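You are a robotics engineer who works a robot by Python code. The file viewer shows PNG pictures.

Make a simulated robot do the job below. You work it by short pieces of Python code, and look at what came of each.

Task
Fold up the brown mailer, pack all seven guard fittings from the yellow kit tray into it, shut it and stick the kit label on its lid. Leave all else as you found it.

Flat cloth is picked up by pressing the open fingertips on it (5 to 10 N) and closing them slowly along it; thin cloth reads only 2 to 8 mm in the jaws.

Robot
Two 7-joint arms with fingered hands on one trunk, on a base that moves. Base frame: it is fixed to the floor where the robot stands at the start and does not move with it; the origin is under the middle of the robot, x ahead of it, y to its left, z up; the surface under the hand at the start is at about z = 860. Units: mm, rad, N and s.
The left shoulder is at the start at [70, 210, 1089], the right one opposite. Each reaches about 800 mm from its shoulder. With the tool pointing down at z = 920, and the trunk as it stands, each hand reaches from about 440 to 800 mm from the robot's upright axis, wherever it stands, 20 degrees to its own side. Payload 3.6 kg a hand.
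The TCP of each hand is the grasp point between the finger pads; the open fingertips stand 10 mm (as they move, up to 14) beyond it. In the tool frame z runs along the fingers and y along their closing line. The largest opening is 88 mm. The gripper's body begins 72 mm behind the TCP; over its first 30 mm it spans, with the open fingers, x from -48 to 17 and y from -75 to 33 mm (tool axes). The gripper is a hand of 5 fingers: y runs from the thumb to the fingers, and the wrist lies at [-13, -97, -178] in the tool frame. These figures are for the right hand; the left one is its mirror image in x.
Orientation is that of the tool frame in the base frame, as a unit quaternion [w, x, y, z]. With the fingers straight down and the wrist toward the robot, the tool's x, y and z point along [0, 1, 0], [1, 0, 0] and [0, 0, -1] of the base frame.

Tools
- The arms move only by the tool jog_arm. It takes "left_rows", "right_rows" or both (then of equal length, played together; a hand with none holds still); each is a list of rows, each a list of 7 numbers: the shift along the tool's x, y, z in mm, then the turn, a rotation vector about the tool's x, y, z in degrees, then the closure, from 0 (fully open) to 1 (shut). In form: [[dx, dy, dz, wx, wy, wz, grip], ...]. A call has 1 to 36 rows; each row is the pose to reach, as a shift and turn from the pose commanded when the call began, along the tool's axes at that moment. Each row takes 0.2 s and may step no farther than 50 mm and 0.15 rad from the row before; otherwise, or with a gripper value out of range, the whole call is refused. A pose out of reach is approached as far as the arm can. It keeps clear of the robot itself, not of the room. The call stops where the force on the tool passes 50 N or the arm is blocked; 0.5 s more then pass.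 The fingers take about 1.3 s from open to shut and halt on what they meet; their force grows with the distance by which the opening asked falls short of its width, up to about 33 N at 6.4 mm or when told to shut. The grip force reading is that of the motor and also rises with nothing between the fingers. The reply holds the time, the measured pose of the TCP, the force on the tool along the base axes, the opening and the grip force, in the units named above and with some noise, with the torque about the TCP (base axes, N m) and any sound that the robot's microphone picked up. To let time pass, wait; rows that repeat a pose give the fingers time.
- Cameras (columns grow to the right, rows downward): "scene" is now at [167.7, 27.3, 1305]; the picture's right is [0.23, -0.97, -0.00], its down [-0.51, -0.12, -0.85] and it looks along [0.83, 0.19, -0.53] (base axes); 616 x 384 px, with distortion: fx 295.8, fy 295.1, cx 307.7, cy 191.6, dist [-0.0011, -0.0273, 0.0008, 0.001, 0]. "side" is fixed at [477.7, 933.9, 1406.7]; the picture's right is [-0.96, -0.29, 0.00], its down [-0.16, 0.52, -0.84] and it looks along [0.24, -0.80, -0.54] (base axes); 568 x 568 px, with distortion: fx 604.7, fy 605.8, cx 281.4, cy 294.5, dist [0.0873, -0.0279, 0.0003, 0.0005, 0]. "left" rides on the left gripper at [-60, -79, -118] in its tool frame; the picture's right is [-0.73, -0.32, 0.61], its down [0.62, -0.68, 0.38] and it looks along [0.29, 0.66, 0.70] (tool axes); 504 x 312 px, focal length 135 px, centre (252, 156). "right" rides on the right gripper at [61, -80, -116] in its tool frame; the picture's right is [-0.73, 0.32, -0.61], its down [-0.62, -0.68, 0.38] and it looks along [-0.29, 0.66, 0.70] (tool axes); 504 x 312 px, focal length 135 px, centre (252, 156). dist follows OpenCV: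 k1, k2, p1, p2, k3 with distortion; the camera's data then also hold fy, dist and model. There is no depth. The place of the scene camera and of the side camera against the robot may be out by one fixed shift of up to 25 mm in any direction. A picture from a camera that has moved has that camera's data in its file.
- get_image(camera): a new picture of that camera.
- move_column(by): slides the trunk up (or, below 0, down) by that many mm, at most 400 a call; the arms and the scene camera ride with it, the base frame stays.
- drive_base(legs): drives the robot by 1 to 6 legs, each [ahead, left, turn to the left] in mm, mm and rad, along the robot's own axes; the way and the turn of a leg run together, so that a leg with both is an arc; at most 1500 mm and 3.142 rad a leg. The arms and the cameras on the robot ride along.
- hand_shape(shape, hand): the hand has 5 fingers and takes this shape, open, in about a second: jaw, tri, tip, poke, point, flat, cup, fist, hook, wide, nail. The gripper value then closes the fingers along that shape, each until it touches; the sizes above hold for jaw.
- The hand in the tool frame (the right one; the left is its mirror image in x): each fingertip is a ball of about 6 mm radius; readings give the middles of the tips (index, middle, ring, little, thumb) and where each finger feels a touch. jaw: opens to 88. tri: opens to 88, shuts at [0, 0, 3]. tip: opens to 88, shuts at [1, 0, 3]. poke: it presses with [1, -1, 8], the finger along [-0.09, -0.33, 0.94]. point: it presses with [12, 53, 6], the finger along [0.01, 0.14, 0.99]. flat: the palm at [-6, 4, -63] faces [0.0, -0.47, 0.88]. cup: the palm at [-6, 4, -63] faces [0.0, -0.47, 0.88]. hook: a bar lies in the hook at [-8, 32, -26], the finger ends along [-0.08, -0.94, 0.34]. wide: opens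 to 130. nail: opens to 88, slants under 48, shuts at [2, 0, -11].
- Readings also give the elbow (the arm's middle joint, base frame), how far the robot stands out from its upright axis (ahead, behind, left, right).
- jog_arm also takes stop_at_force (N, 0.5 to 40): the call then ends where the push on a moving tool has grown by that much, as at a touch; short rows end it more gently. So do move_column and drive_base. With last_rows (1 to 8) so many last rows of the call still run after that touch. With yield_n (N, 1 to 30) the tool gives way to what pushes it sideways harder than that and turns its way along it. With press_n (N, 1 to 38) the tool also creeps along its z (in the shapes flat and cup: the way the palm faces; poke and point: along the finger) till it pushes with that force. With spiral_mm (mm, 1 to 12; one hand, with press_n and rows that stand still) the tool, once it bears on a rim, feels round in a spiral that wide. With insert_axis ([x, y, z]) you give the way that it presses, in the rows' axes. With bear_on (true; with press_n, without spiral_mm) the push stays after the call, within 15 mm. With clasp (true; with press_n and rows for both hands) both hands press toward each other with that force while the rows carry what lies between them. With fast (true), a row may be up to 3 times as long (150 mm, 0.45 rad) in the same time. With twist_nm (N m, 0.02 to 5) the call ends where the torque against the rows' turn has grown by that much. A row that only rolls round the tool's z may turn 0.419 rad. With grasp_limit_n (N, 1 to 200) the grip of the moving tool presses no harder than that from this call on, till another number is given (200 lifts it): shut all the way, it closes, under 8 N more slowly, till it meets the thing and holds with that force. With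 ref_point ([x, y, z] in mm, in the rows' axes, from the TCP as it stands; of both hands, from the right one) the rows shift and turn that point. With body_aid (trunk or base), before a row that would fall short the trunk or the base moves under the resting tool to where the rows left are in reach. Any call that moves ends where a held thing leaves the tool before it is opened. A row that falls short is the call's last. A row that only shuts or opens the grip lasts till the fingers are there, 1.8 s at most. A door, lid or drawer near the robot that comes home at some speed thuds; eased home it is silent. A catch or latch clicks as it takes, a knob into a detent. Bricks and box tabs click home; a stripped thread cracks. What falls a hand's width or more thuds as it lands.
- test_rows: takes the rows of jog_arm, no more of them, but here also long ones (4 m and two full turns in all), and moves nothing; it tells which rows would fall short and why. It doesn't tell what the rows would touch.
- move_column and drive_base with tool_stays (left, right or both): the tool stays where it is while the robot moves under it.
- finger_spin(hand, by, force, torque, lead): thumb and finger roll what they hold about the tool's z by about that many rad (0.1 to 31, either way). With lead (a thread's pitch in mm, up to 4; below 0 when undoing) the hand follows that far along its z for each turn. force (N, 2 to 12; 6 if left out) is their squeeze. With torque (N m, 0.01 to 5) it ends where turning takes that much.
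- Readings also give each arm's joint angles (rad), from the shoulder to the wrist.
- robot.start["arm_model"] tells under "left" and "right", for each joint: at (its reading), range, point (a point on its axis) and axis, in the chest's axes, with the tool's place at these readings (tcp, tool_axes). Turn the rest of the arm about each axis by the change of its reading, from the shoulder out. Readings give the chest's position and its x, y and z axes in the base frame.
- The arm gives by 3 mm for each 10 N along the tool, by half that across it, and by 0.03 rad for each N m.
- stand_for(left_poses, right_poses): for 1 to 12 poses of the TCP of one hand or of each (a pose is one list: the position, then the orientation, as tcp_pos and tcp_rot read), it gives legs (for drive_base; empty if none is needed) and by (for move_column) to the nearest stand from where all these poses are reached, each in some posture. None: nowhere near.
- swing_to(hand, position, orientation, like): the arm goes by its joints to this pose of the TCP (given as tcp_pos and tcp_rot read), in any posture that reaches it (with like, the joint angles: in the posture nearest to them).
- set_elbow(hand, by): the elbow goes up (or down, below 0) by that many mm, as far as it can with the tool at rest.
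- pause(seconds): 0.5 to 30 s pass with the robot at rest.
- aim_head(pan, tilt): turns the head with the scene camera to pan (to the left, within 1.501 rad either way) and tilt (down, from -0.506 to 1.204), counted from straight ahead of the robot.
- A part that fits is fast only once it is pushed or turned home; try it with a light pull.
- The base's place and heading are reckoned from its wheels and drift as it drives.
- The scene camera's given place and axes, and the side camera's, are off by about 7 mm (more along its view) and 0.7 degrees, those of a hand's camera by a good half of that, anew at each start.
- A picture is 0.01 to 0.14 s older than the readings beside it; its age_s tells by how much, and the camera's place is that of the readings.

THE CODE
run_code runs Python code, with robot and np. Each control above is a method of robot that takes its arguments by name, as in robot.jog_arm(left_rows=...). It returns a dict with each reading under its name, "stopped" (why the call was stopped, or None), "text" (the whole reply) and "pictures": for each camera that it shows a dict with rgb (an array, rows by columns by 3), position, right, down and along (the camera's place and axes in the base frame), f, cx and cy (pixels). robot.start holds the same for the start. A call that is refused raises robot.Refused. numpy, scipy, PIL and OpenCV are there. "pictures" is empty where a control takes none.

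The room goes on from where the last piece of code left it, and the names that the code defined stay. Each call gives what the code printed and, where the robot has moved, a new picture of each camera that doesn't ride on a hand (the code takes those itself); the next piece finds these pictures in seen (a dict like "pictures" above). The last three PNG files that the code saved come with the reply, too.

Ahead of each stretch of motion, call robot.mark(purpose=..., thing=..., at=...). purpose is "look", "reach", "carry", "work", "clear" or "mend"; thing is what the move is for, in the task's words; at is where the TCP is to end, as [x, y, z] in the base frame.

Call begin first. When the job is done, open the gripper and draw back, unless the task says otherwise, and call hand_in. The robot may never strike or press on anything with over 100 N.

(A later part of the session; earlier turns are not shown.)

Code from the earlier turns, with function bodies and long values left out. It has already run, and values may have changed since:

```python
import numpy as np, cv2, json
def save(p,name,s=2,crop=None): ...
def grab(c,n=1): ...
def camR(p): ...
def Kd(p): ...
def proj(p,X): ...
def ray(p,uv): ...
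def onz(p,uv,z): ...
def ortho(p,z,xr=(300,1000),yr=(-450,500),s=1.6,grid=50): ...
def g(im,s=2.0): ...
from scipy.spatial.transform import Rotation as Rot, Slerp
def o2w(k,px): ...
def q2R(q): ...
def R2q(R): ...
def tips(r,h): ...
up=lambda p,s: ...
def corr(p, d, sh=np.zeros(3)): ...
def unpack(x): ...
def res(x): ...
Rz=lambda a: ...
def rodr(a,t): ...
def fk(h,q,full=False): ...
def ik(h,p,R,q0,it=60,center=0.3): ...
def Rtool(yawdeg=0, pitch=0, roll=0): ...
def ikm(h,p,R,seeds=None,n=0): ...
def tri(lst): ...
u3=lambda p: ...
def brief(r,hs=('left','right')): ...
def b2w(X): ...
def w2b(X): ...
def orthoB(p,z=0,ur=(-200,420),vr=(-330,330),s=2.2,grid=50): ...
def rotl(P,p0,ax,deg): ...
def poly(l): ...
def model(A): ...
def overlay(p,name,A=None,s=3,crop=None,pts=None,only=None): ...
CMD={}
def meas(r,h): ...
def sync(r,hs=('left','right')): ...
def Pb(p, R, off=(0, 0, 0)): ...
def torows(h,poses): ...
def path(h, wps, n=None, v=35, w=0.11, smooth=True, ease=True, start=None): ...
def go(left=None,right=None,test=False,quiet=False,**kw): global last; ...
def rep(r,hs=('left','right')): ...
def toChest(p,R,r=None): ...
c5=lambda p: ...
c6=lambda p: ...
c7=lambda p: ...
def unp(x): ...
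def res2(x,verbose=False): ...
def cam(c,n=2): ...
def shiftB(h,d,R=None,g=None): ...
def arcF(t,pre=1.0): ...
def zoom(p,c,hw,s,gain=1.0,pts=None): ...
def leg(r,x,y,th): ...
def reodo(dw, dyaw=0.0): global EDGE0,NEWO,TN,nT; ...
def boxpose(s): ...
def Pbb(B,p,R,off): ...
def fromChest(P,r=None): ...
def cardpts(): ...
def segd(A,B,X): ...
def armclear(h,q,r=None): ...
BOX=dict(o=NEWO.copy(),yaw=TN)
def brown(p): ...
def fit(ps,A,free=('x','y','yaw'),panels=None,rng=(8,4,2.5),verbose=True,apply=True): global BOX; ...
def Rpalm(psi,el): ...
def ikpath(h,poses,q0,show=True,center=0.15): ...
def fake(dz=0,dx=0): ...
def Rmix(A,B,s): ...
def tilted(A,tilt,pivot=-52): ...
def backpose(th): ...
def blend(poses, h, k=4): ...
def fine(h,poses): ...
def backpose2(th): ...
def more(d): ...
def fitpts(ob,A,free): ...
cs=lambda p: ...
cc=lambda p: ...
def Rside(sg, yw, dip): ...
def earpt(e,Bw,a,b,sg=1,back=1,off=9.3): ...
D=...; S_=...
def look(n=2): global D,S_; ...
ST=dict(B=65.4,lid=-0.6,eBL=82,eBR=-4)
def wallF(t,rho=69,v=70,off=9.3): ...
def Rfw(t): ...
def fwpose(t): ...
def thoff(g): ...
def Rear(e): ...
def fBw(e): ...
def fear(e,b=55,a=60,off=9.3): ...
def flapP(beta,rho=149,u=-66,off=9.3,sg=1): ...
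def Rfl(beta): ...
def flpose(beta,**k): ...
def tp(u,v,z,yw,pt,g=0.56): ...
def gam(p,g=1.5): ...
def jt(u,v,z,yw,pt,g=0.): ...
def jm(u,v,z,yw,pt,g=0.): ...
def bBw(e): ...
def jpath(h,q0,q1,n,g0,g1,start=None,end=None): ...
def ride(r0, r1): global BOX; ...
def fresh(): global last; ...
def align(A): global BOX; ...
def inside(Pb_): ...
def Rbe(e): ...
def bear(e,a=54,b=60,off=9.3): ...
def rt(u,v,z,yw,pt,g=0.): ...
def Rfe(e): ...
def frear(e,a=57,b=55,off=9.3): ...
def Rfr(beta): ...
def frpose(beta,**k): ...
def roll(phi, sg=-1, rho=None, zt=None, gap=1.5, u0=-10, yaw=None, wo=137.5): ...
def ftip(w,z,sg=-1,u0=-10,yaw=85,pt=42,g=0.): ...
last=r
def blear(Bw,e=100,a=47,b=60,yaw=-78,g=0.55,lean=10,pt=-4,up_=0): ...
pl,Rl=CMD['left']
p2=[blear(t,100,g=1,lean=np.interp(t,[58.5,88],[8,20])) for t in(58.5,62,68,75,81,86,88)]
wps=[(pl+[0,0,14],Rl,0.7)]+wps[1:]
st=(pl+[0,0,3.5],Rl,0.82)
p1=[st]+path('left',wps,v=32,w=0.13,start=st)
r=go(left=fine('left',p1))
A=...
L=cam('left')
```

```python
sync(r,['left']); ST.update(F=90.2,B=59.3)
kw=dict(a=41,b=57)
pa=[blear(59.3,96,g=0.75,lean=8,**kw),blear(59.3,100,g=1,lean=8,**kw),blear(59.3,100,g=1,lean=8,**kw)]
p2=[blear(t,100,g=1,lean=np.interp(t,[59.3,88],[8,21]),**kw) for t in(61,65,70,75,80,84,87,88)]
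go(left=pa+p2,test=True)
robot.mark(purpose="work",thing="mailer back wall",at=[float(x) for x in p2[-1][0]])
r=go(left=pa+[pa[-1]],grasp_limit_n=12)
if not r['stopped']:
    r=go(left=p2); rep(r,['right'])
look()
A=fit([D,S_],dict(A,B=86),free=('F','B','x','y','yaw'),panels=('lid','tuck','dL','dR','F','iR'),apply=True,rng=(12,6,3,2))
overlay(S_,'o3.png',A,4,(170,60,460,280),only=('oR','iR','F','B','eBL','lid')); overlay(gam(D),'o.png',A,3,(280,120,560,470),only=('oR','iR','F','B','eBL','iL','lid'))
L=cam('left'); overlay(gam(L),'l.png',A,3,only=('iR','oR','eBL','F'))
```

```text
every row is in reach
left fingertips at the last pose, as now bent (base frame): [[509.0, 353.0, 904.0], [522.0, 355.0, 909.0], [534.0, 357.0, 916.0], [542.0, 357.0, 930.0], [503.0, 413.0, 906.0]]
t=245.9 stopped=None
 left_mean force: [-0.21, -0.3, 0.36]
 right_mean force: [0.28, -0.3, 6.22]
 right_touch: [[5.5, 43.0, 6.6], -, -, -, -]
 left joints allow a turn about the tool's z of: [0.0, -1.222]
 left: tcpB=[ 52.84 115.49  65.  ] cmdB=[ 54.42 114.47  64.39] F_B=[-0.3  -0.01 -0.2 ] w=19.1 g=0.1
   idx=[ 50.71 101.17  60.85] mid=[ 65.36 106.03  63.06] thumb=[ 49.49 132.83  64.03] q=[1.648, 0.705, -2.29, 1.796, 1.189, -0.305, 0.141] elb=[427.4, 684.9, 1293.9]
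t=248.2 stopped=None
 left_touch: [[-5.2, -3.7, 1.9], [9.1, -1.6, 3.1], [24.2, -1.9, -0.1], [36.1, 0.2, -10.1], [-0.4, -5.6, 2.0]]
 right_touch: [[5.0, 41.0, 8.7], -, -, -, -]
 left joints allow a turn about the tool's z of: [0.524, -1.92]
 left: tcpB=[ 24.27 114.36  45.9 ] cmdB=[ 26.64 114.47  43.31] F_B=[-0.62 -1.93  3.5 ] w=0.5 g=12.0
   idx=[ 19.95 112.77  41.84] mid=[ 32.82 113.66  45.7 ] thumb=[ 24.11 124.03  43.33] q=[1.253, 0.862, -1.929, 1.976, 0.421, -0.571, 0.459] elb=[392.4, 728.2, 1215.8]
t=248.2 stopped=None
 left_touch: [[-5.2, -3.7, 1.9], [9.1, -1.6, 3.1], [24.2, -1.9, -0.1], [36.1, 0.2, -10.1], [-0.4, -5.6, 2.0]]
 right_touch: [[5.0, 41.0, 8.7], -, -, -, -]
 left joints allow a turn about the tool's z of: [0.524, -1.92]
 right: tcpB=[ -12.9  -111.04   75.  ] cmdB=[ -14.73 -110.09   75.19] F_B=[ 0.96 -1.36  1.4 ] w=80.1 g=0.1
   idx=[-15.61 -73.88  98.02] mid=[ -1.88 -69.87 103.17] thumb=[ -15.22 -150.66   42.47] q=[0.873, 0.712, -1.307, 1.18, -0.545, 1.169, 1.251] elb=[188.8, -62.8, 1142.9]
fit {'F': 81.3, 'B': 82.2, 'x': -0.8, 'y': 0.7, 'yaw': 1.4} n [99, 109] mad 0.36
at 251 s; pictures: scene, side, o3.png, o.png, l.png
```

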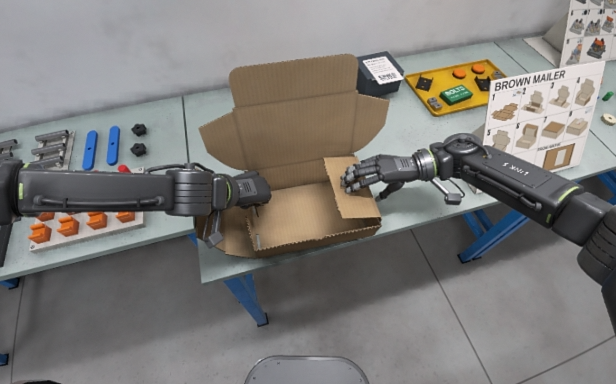

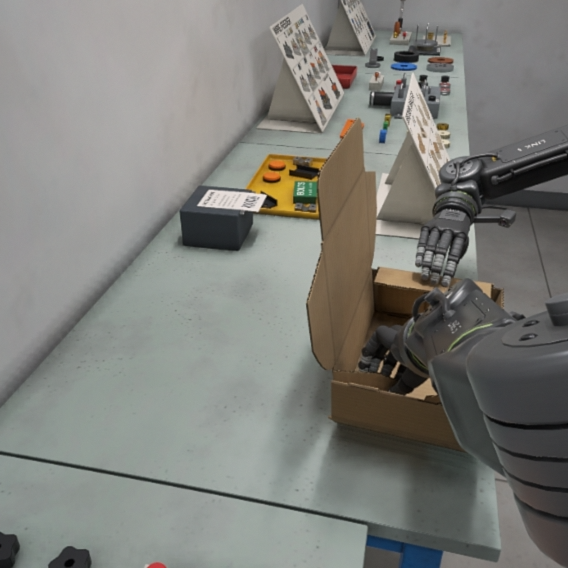

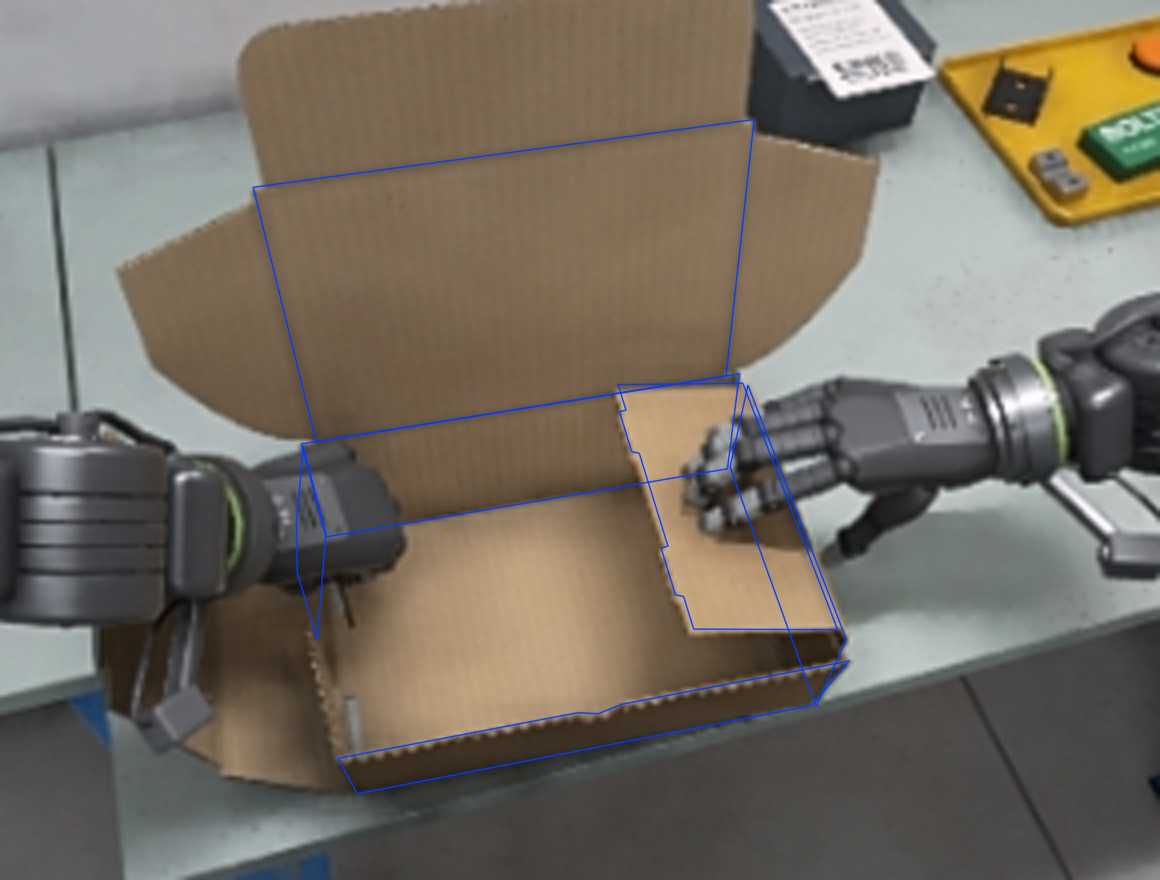

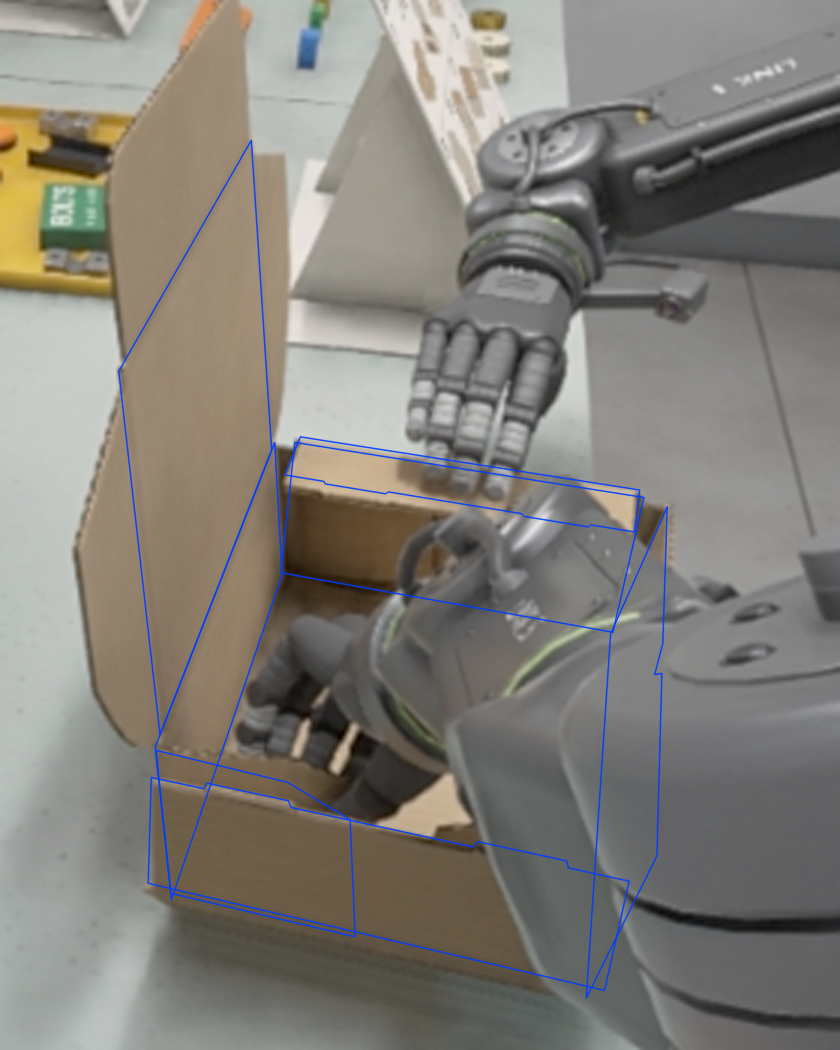

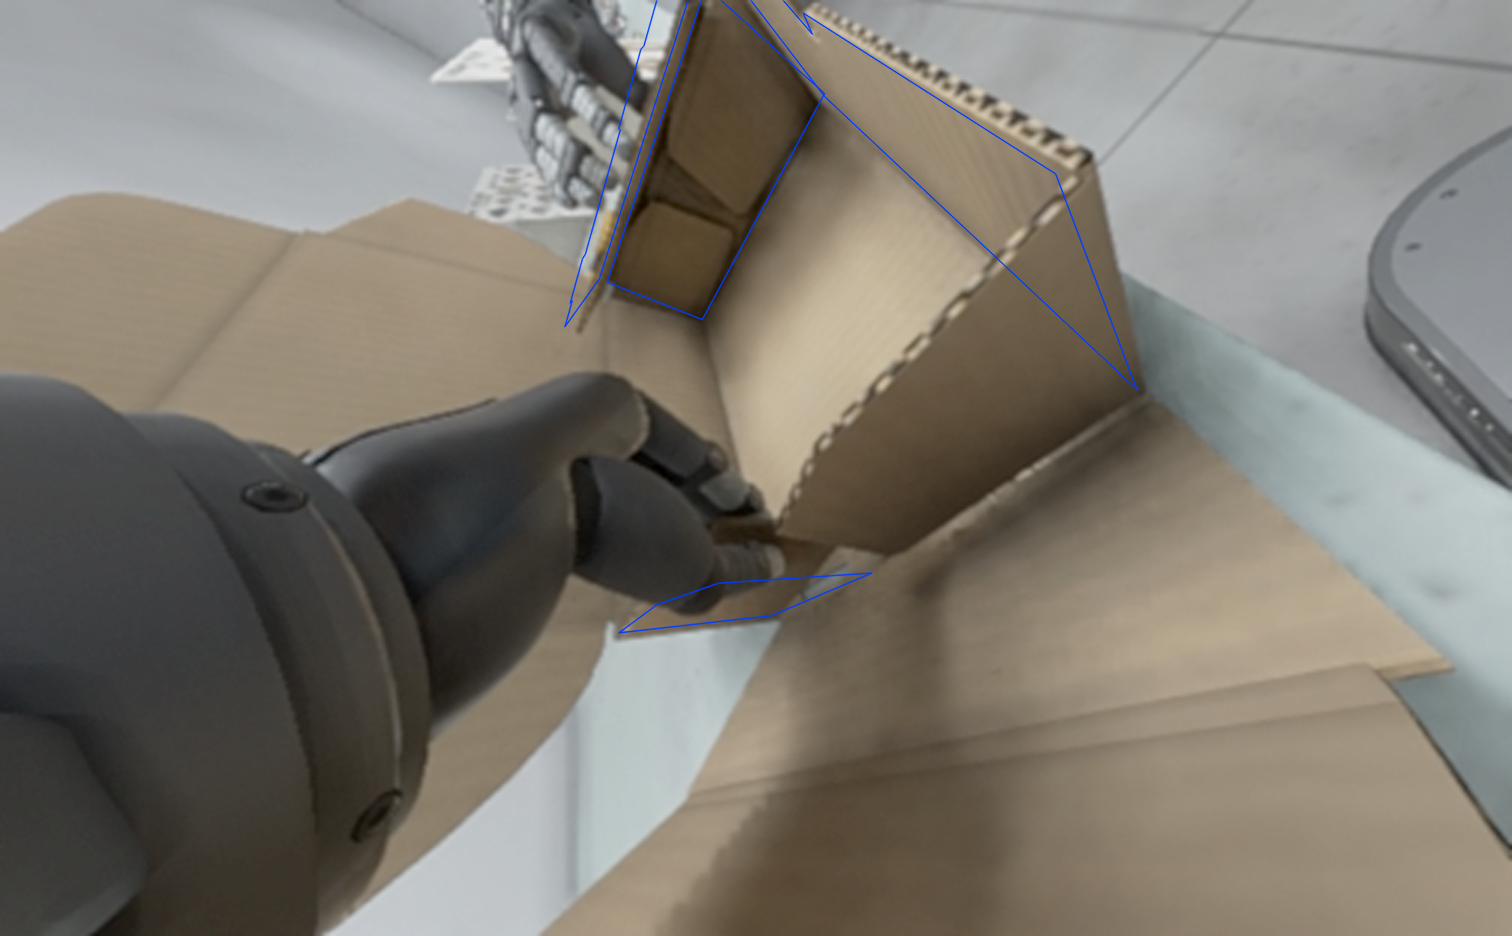

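```python
def aboutB(pose,deg,u=82.):
    ax=Rz(BOX['yaw'])@np.array([0,-1.,0]); c=b2w([u,0,-1.5]); Rr_=Rot.from_rotvec(ax*np.radians(deg)).as_matrix()
    return (c+Rr_@(pose[0]-c),Rr_@pose[1],pose[2])
cur=(*CMD['left'],1.)
pl_=[aboutB(cur,d) for d in(2,4,5.5)]
pr=[(*CMD['right'],0.)]*1+path('right',[ftip(62.5,95.5,yaw=88,pt=36,u0=-12),ftip(58.5,85,yaw=89,pt=34,u0=-12)],n=5,ease=False)
go(left=pl_,right=pr,test=True)
robot.mark(purpose="work",thing="mailer right inner wall",at=[float(x) for x in pr[-1][0]])
r=go(left=pl_,right=pr)
look()
A=fit([D,S_],dict(A,B=87,F=84,iR=92),free=('F','B','x','y','yaw'),panels=('lid','tuck','dL','dR','F'),apply=True,rng=(8,4,2))
overlay(S_,'o3.png',A,5,(200,130,440,280),only=('oR','iR','F','B')); overlay(gam(D),'o.png',A,5,(330,220,530,420),only=('oR','iR','F','B'))
L=cam('left'); save(gam(L,1.8),'l.png',6,(150,0,400,170))
```

```text
every row is in reach
left fingertips at the last pose, as now bent (base frame): [[499.0, 381.0, 898.0], [512.0, 382.0, 904.0], [524.0, 385.0, 913.0], [531.0, 386.0, 928.0], [502.0, 392.0, 901.0]]
right fingertips at the last pose, as now bent (base frame): [[461.0, 203.0, 941.0], [476.0, 210.0, 947.0], [489.0, 207.0, 950.0], [501.0, 195.0, 961.0], [462.0, 125.0, 893.0]]
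t=254.5 stopped=None
 left_touch: [[-6.0, -2.6, 2.0], [10.0, -2.3, 2.7], [22.9, -2.1, -1.0], [36.2, -1.7, -10.3], [0.5, -5.0, 1.8]]
 right_touch: [[3.3, 38.7, 6.1], -, -, -, -]
 left joints allow a turn about the tool's z of: [0.698, -2.094]
 right joints allow a turn about the tool's z of: [4.538, -0.349]
 left: tcpB=[ 25.52 113.32  40.5 ] cmdB=[ 26.05 113.11  38.13] F_B=[-0.17 -1.4   2.2 ] w=0.2 g=12.5
   idx=[ 21.47 110.79  36.24] mid=[ 36.42 112.63  42.19] thumb=[ 25.81 122.99  37.96] q=[1.145, 0.876, -1.864, 2.007, 0.213, -0.641, 0.522] elb=[385.5, 728.7, 1196.3]
 right: tcpB=[ -10.85 -104.21   61.5 ] cmdB=[ -12.75 -101.34   59.11] F_B=[ 0.04 -2.3   6.9 ] w=80.4 g=0.1
   idx=[-14.72 -67.94  81.24] mid=[ -1.06 -60.99  86.92] thumb=[ -12.01 -145.88   31.58] q=[0.908, 0.654, -1.349, 1.121, -0.604, 1.189, 1.26] elb=[204.3, -49.0, 1140.5]
fit {'F': 85.0, 'B': 87.4, 'x': 1.0, 'y': 3.7, 'yaw': 1.0} n [78, 100] mad 0.31
at 257 s; pictures: scene, side, o3.png, o.png, l.png
```

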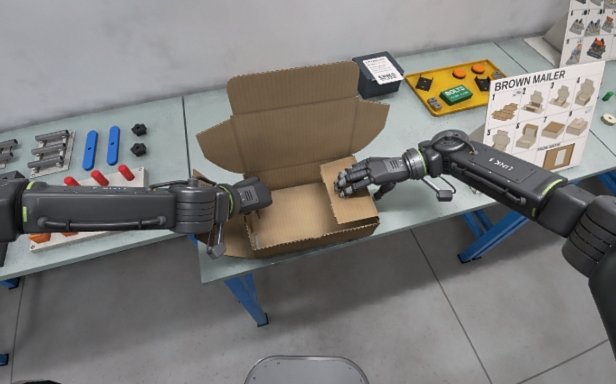

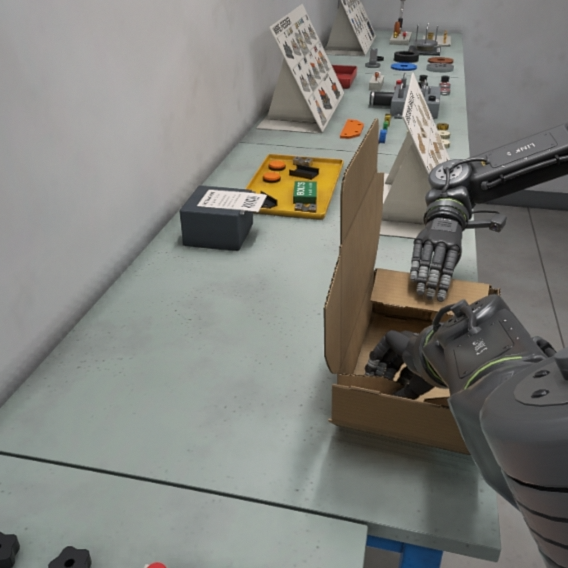

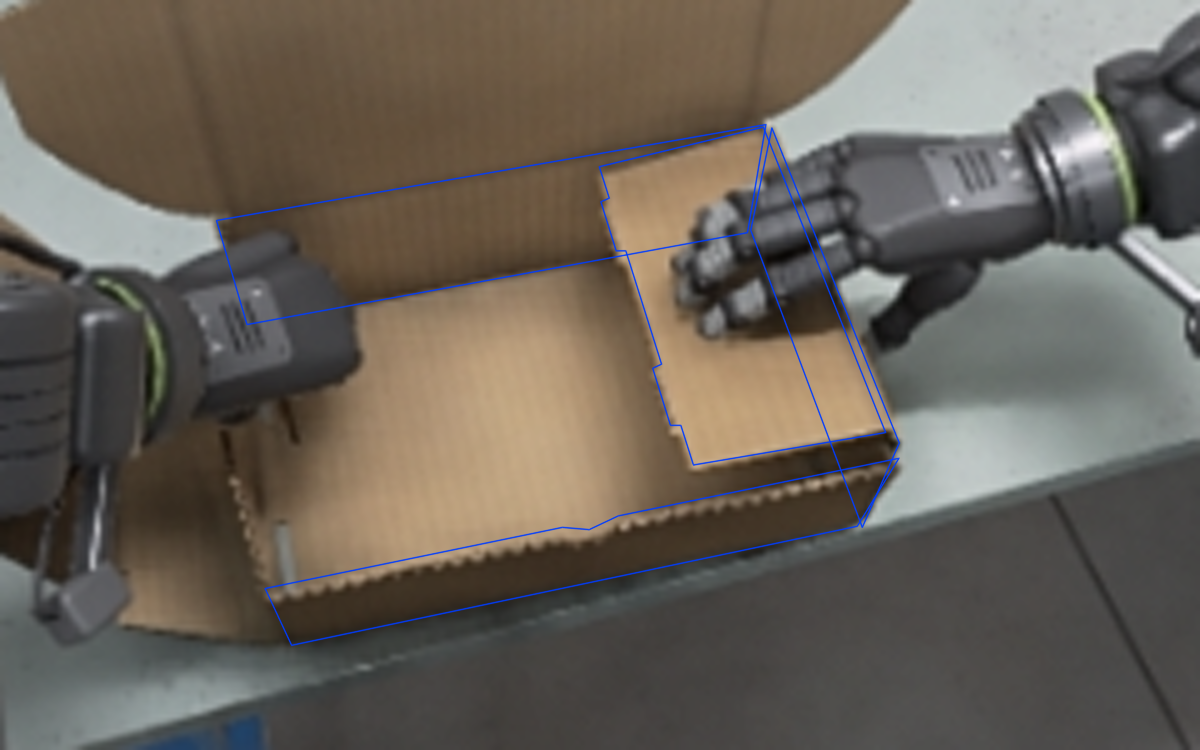

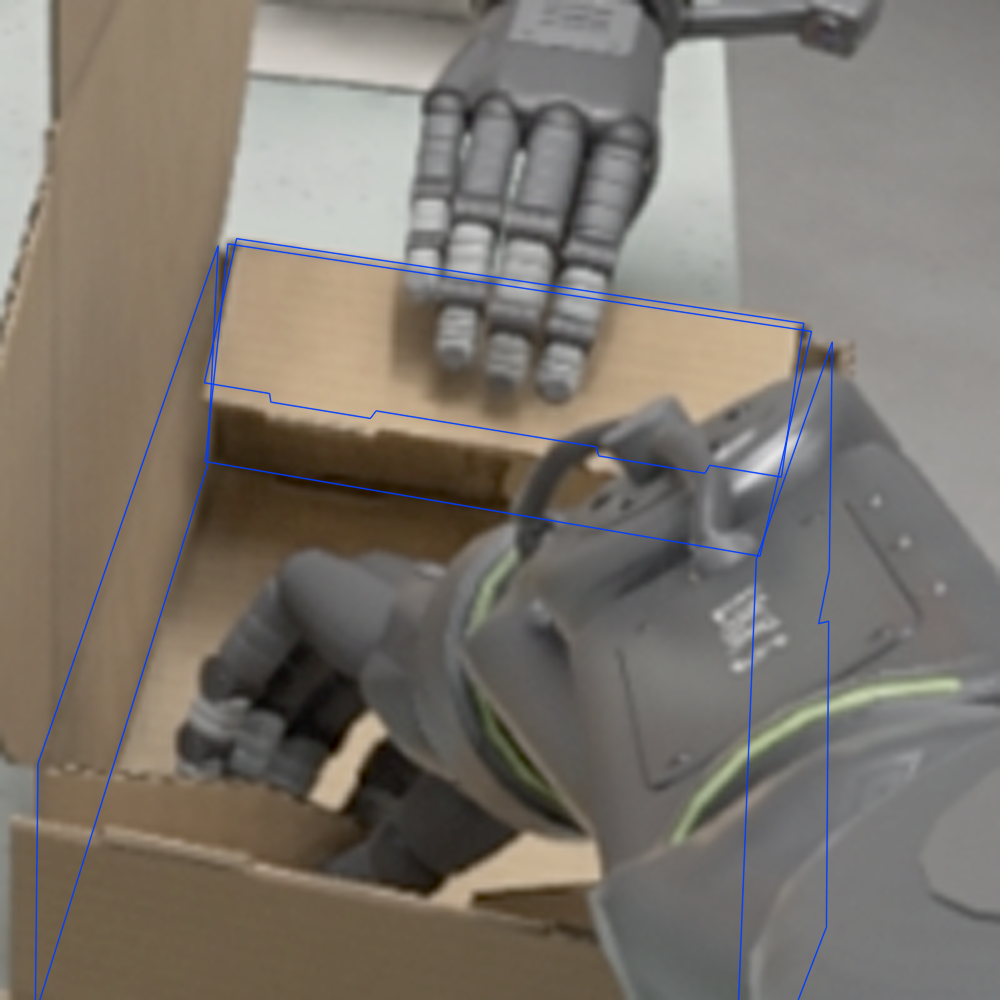

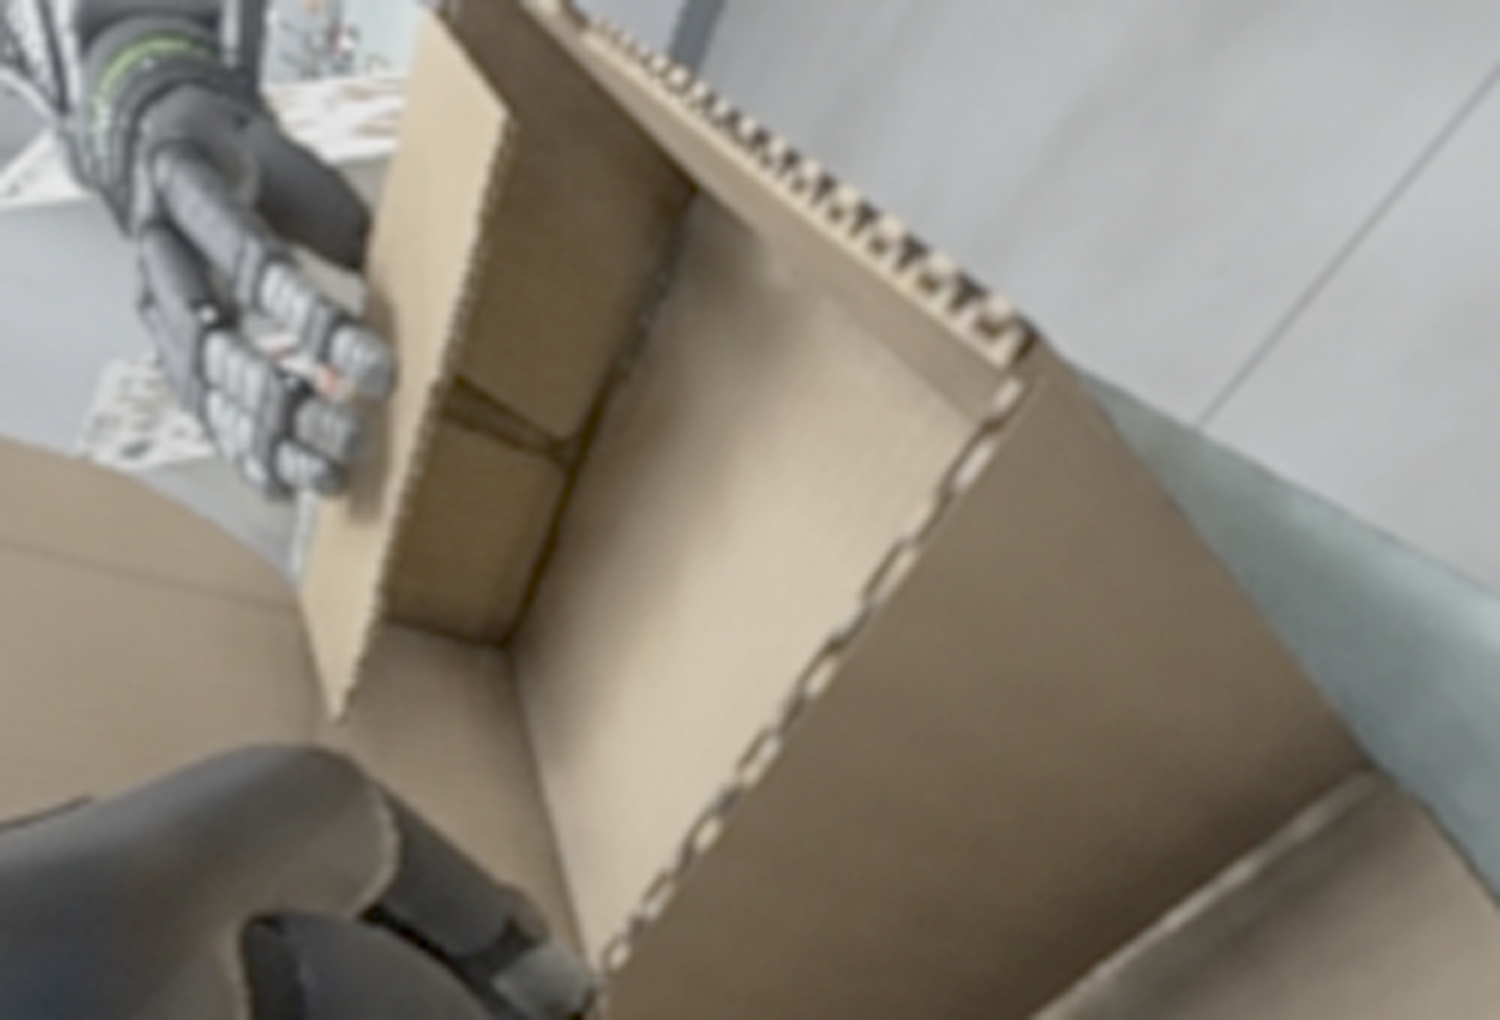

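```python
def roll2(phi,sg=-1,u0=-12,gap=1.0,**k):
    return roll(phi,sg=sg,rho=np.interp(phi,[95,103,115,128,142,156,180],[67,64,59,55,52,50,46]),zt=32.5,gap=gap,u0=u0,yaw=90,**k)
pr=[roll2(f,gap=g_) for f,g_ in((99,6),(103,3.5),(107,2),(112,1),(117,1),(122,1),(127,1),(132,1))]
pr+= [pr[-1]]
for p in pr: print(w2b(p[0]).round(1),round(p[2],3),round(np.degrees(np.arcsin(p[1][2,1]))))
go(right=pr,test=True)
robot.mark(purpose="work",thing="mailer right inner wall",at=[float(x) for x in pr[-1][0]])
r=go(right=pr,grasp_limit_n=14); rep(r,['left']); print(r['right_fingertips'])
look()
A=fit([D,S_],dict(A,B=87,F=84,iR=132),free=('B','x','y','yaw'),panels=('lid','tuck','dL','dR'),apply=True,rng=(8,4,2))
overlay(S_,'o3.png',A,5,(200,130,440,280),only=('oR','iR','F','B')); overlay(gam(D),'o.png',A,5,(330,220,530,420),only=('oR','iR','F','B'))
Rr=cam('right'); save(gam(Rr),'r.png',3)
```

```text
[ -12.  -102.9   57.8] 0.05 30
[ -12.  -102.4   55.8] 0.113 29
[ -12.  -102.6   53.8] 0.168 27
[ -12.  -103.3   51.6] 0.228 26
[ -12.  -104.7   49.5] 0.277 24
[ -12.  -106.    47.5] 0.324 22
[ -12.  -107.4   45.7] 0.371 20
[ -12.  -108.8   43.9] 0.416 17
[ -12.  -108.8   43.9] 0.416 17
every row is in reach
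right fingertips at the last pose, as now bent (base frame): [[463.0, 204.0, 915.0], [478.0, 211.0, 919.0], [491.0, 210.0, 922.0], [504.0, 203.0, 936.0], [467.0, 114.0, 891.0]]
t=261.2 stopped=None
 left_touch: [[-5.9, -1.7, 2.4], [8.9, -2.1, 3.2], [22.5, -3.8, -0.4], [36.7, -3.2, -10.8], [1.1, -4.6, 1.8]]
 right_touch: [[4.8, 39.3, 6.8], [-9.0, 39.2, 6.5], [-22.4, 34.6, 3.2], -, -]
 right joints allow a turn about the tool's z of: [0.873, -0.873]
 right: tcpB=[  -6.85 -109.79   43.7 ] cmdB=[ -12.   -108.85   43.91] F_B=[0.3 0.4 0.9] w=76.0 g=4.9
   idx=[-11.08 -66.97  52.97] mid=[  2.11 -68.39  52.98] thumb=[  -7.26 -142.82   29.76] q=[1.038, 0.658, -1.503, 1.234, -0.84, 1.045, 1.457] elb=[222.5, -55.0, 1162.9]
t=261.2 stopped=None
 left_touch: [[-5.9, -1.7, 2.4], [8.9, -2.1, 3.2], [22.5, -3.8, -0.4], [36.7, -3.2, -10.8], [1.1, -4.6, 1.8]]
 right_touch: [[4.8, 39.3, 6.8], [-9.0, 39.2, 6.5], [-22.4, 34.6, 3.2], -, -]
 right joints allow a turn about the tool's z of: [0.873, -0.873]
 left: tcpB=[ 24.77 109.18  40.2 ] cmdB=[ 26.89 108.97  38.13] F_B=[-0.2 -1.7  0.8] w=0.0 g=11.9
   idx=[ 21.31 106.95  36.84] mid=[ 34.56 109.62  41.3 ] thumb=[ 24.52 118.43  38.28] q=[1.141, 0.876, -1.861, 2.009, 0.208, -0.642, 0.527] elb=[382.6, 732.4, 1197.0]
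[[4.4, 43.6, 4.1], [-8.8, 42.3, 3.7], [-23.3, 39.5, 0.2], [-35.4, 40.8, -12.5], [0.3, -35.7, 3.3]]
fit {'B': 88.0, 'x': 0.5, 'y': 2.0, 'yaw': 0.2} n [79, 81] mad 0.28
at 264 s; pictures: scene, side, o3.png, o.png, r.png
```

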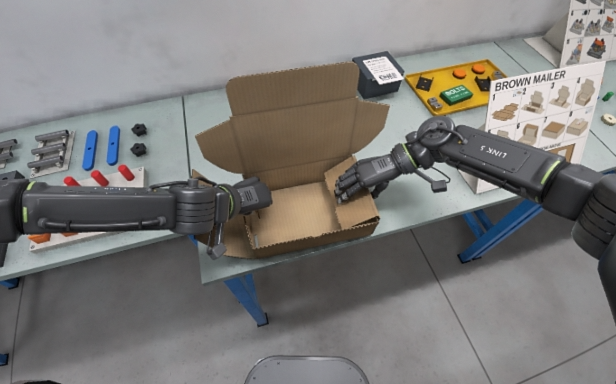

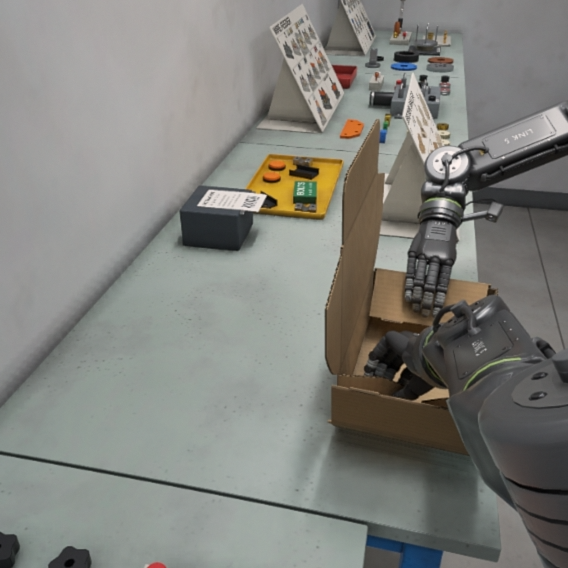

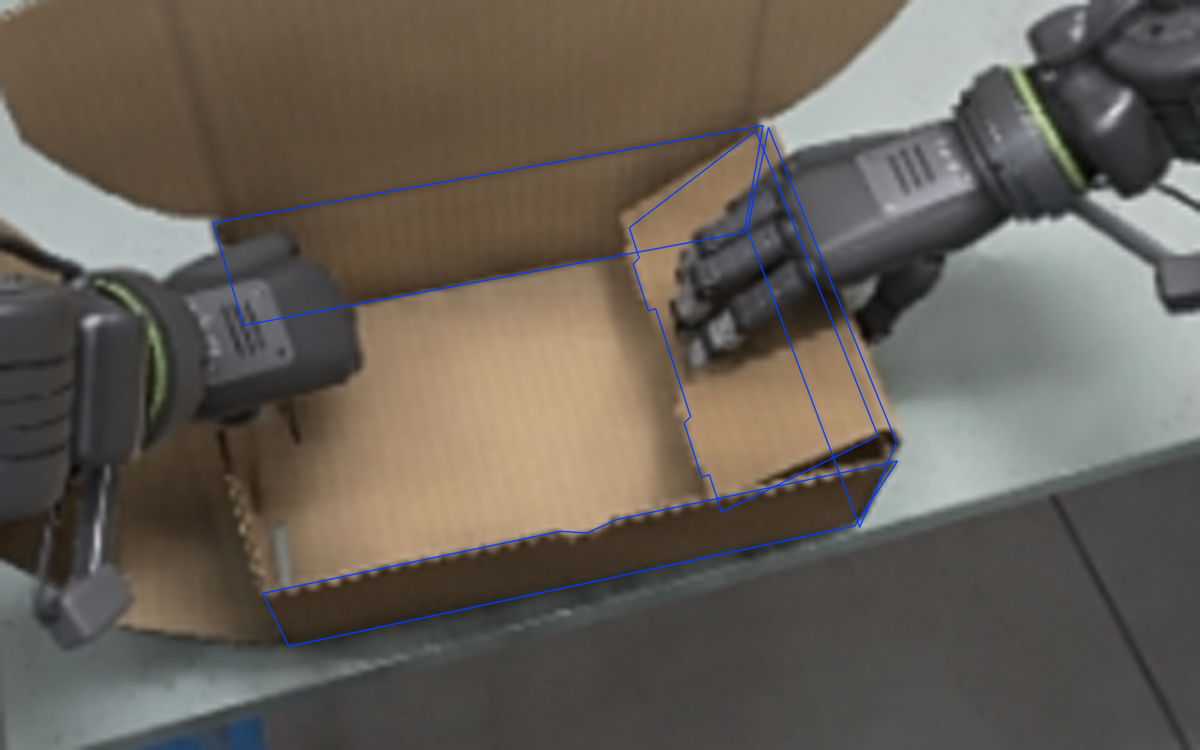

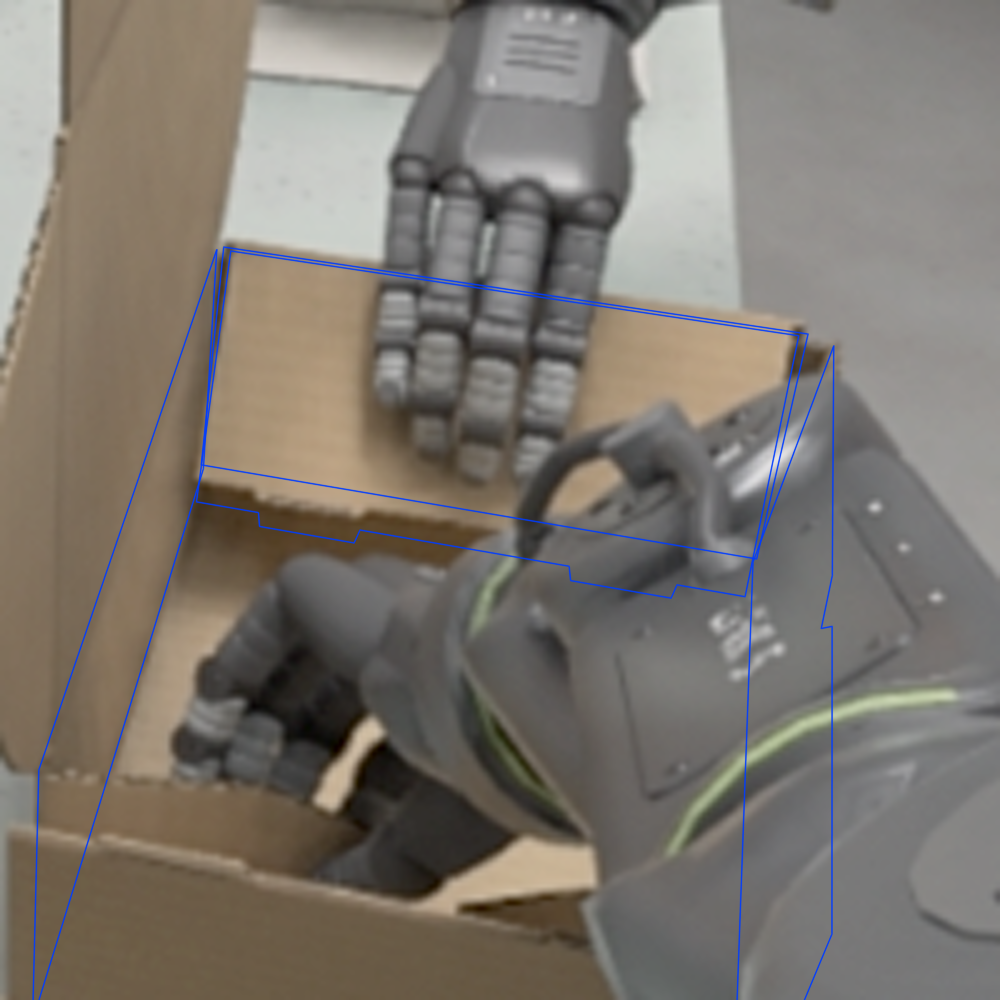

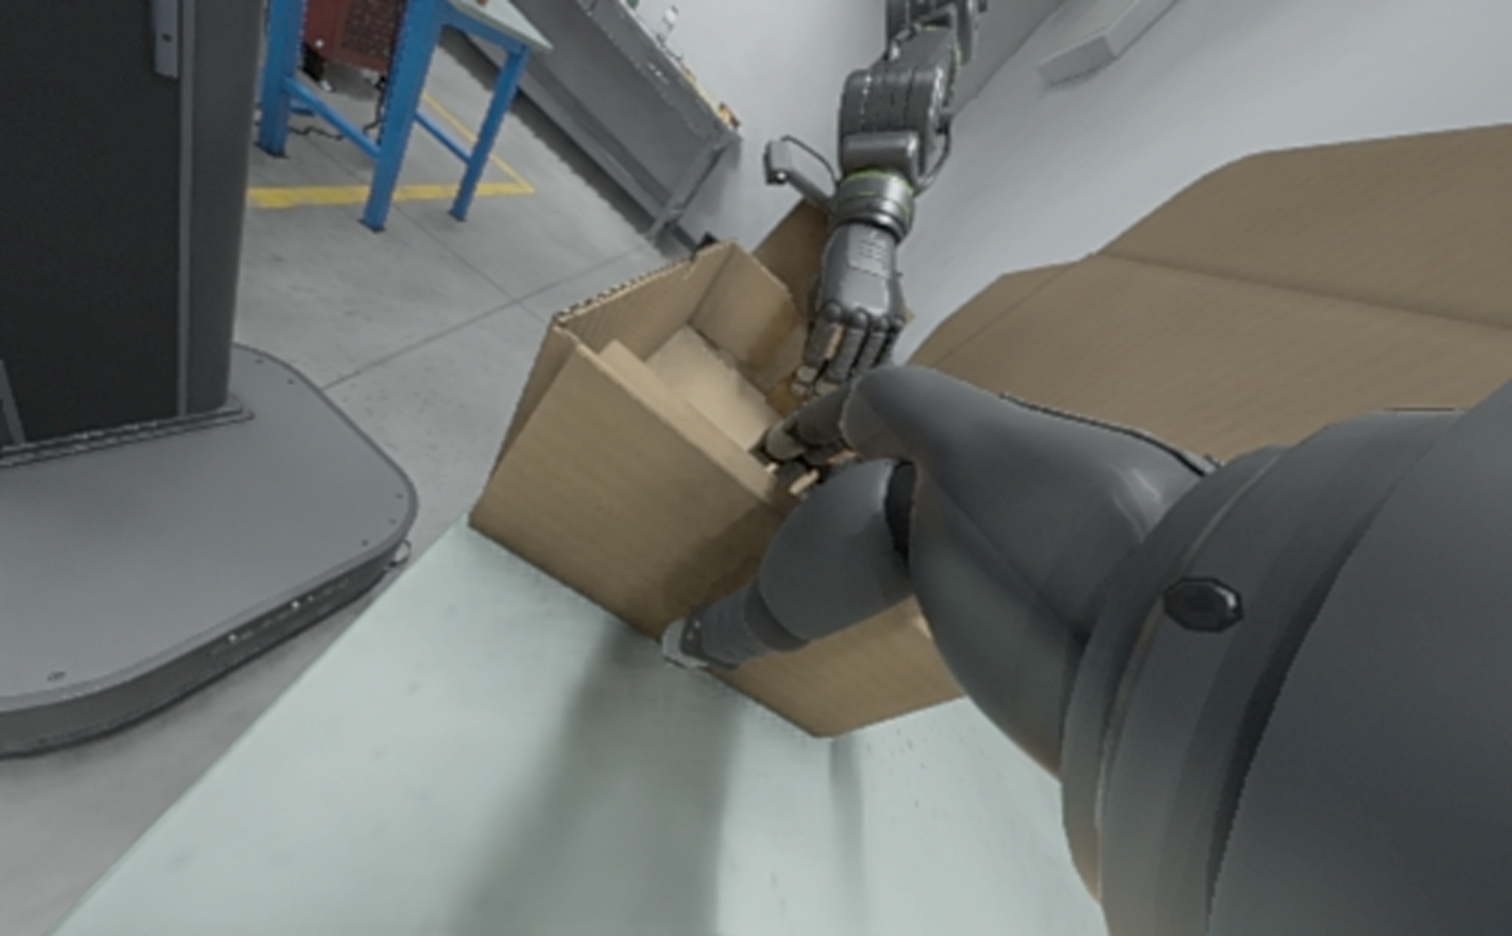

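```python
r=robot.pause(seconds=0.5); last=r; rep(r); print(r['right_fingertips'],r['chest position'])
p,R=meas(r,'right'); print(np.degrees(Rot.from_matrix(CMD['right'][1].T@R).as_rotvec()))
```

```text
t=266.1 stopped=None
 left_mean force: [0.1, -0.67, 1.38]
 left_touch: [[-4.2, -2.6, 2.4], [9.0, -1.0, 3.1], [22.9, -4.2, 0.5], [35.6, -2.9, -10.2], [1.7, -5.1, 2.7]]
 right_mean force: [-0.05, 0.03, 1.24]
 right_touch: [[4.2, 38.7, 6.8], [-8.2, 39.5, 6.8], [-23.0, 35.8, 2.7], -, -]
 left: tcpB=[ 24.52 107.03  40.2 ] cmdB=[ 26.65 106.91  38.13] F_B=[0.2 0.8 0.2] w=0.0 g=12.1
   idx=[ 21.06 104.81  36.84] mid=[ 34.31 107.44  41.3 ] thumb=[ 24.43 116.61  38.36] q=[1.143, 0.876, -1.861, 2.009, 0.208, -0.642, 0.525] elb=[382.6, 732.4, 1197.0]
 right: tcpB=[  -7.81 -111.65   43.6 ] cmdB=[ -12.86 -110.8    43.91] F_B=[ 0.1 -0.   1.6] w=76.1 g=4.6
   idx=[-11.93 -68.83  52.87] mid=[  1.26 -70.28  52.88] thumb=[  -8.32 -144.68   29.66] q=[1.038, 0.658, -1.503, 1.234, -0.84, 1.045, 1.456] elb=[222.5, -55.0, 1162.9]
[[4.4, 43.6, 4.1], [-8.8, 42.3, 3.7], [-23.3, 39.5, 0.2], [-35.4, 40.8, -12.5], [0.3, -35.7, 3.3]] [24.9, 378.7, 1294.8]
[-0.17 -0.13  0.2 ]
at 266 s; pictures: scene, side
```

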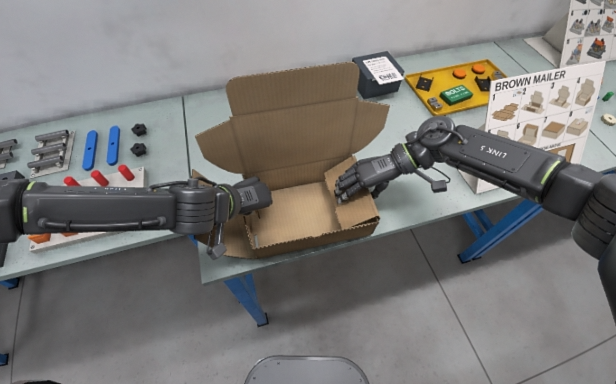

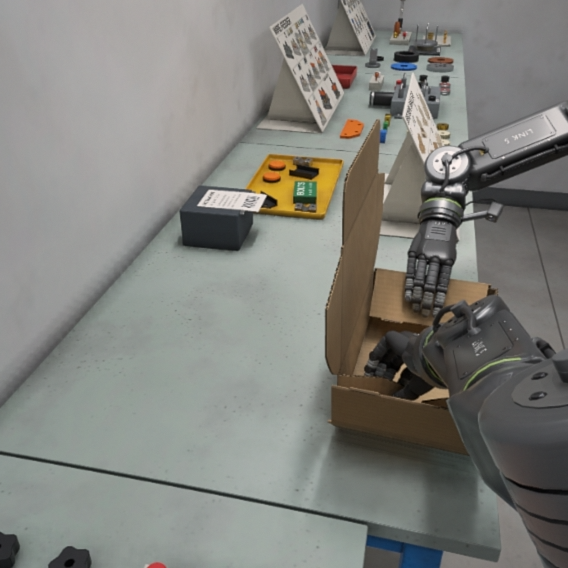

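```python
pr=[roll2(f,gap=-1,u0=-12) for f in(136,140,144,148,152)]
pr+= [pr[-1]]*2
for p in pr: print(w2b(p[0]).round(1),round(p[2],3),round(np.degrees(np.arcsin(p[1][2,1]))))
r=go(right=pr,grasp_limit_n=20); rep(r,['left']); print(r['right_fingertips'])
look()
A=fit([D,S_],dict(A,B=87,F=85,iR=145),free=('B','x','y','yaw'),panels=('lid','tuck','dL','dR'),apply=True,rng=(8,4,2))
overlay(S_,'o3.png',A,5,(200,130,440,280),only=('oR','iR','F','B')); overlay(gam(D),'o.png',A,5,(330,220,530,420),only=('oR','iR','F','B'))
Rr=cam('right'); save(gam(Rr),'r.png',3)
```

```text
[ -12.  -109.1   42.6] 0.473 16
[ -12.  -110.3   41.4] 0.509 15
[ -12.  -111.6   40.2] 0.545 13
[ -12.  -112.9   39.1] 0.58 11
[ -12.  -114.2   38.1] 0.616 9
[ -12.  -114.2   38.1] 0.616 9
[ -12.  -114.2   38.1] 0.616 9
t=269.7 stopped=None
 left_mean force: [-0.33, -0.65, 0.5]
 left_touch: [[-5.2, -2.1, 1.8], [8.9, -2.3, 2.7], [23.5, -2.7, -0.5], [35.6, -2.8, -10.5], [1.0, -4.6, 3.1]]
 right_mean force: [0.12, 0.6, 1.89]
 right_touch: [[5.3, 38.2, 6.6], [-9.2, 37.7, 7.5], [-23.0, 34.7, 3.2], -, -]
 right joints allow a turn about the tool's z of: [0.698, -1.222]
 right: tcpB=[  -8.71 -115.05   37.3 ] cmdB=[ -12.   -114.19   38.09] F_B=[1.  0.1 2.4] w=76.1 g=5.3
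   idx=[-12.82 -71.32  40.09] mid=[  0.37 -72.76  40.36] thumb=[  -9.21 -149.78   28.42] q=[1.11, 0.661, -1.59, 1.309, -0.972, 0.972, 1.595] elb=[222.3, -58.9, 1180.2]
t=269.7 stopped=None
 left_mean force: [-0.33, -0.65, 0.5]
 left_touch: [[-5.2, -2.1, 1.8], [8.9, -2.3, 2.7], [23.5, -2.7, -0.5], [35.6, -2.8, -10.5], [1.0, -4.6, 3.1]]
 right_mean force: [0.12, 0.6, 1.89]
 right_touch: [[5.3, 38.2, 6.6], [-9.2, 37.7, 7.5], [-23.0, 34.7, 3.2], -, -]
 right joints allow a turn about the tool's z of: [0.698, -1.222]
 left: tcpB=[ 24.62 107.03  40.2 ] cmdB=[ 26.65 106.91  38.13] F_B=[-0.6  0.2  1.3] w=0.0 g=11.9
   idx=[ 21.16 104.81  36.84] mid=[ 34.41 107.44  41.3 ] thumb=[ 24.53 116.61  38.36] q=[1.143, 0.874, -1.862, 2.009, 0.209, -0.642, 0.525] elb=[382.6, 732.4, 1197.0]
[[4.4, 43.6, 4.1], [-8.8, 42.3, 3.7], [-23.3, 39.5, 0.2], [-35.4, 40.8, -12.5], [0.3, -35.7, 3.3]]
fit {'B': 88.0, 'x': -0.1, 'y': -0.0, 'yaw': 0.0} n [80, 81] mad 0.32
at 272 s; pictures: scene, side, o3.png, o.png, r.png
```

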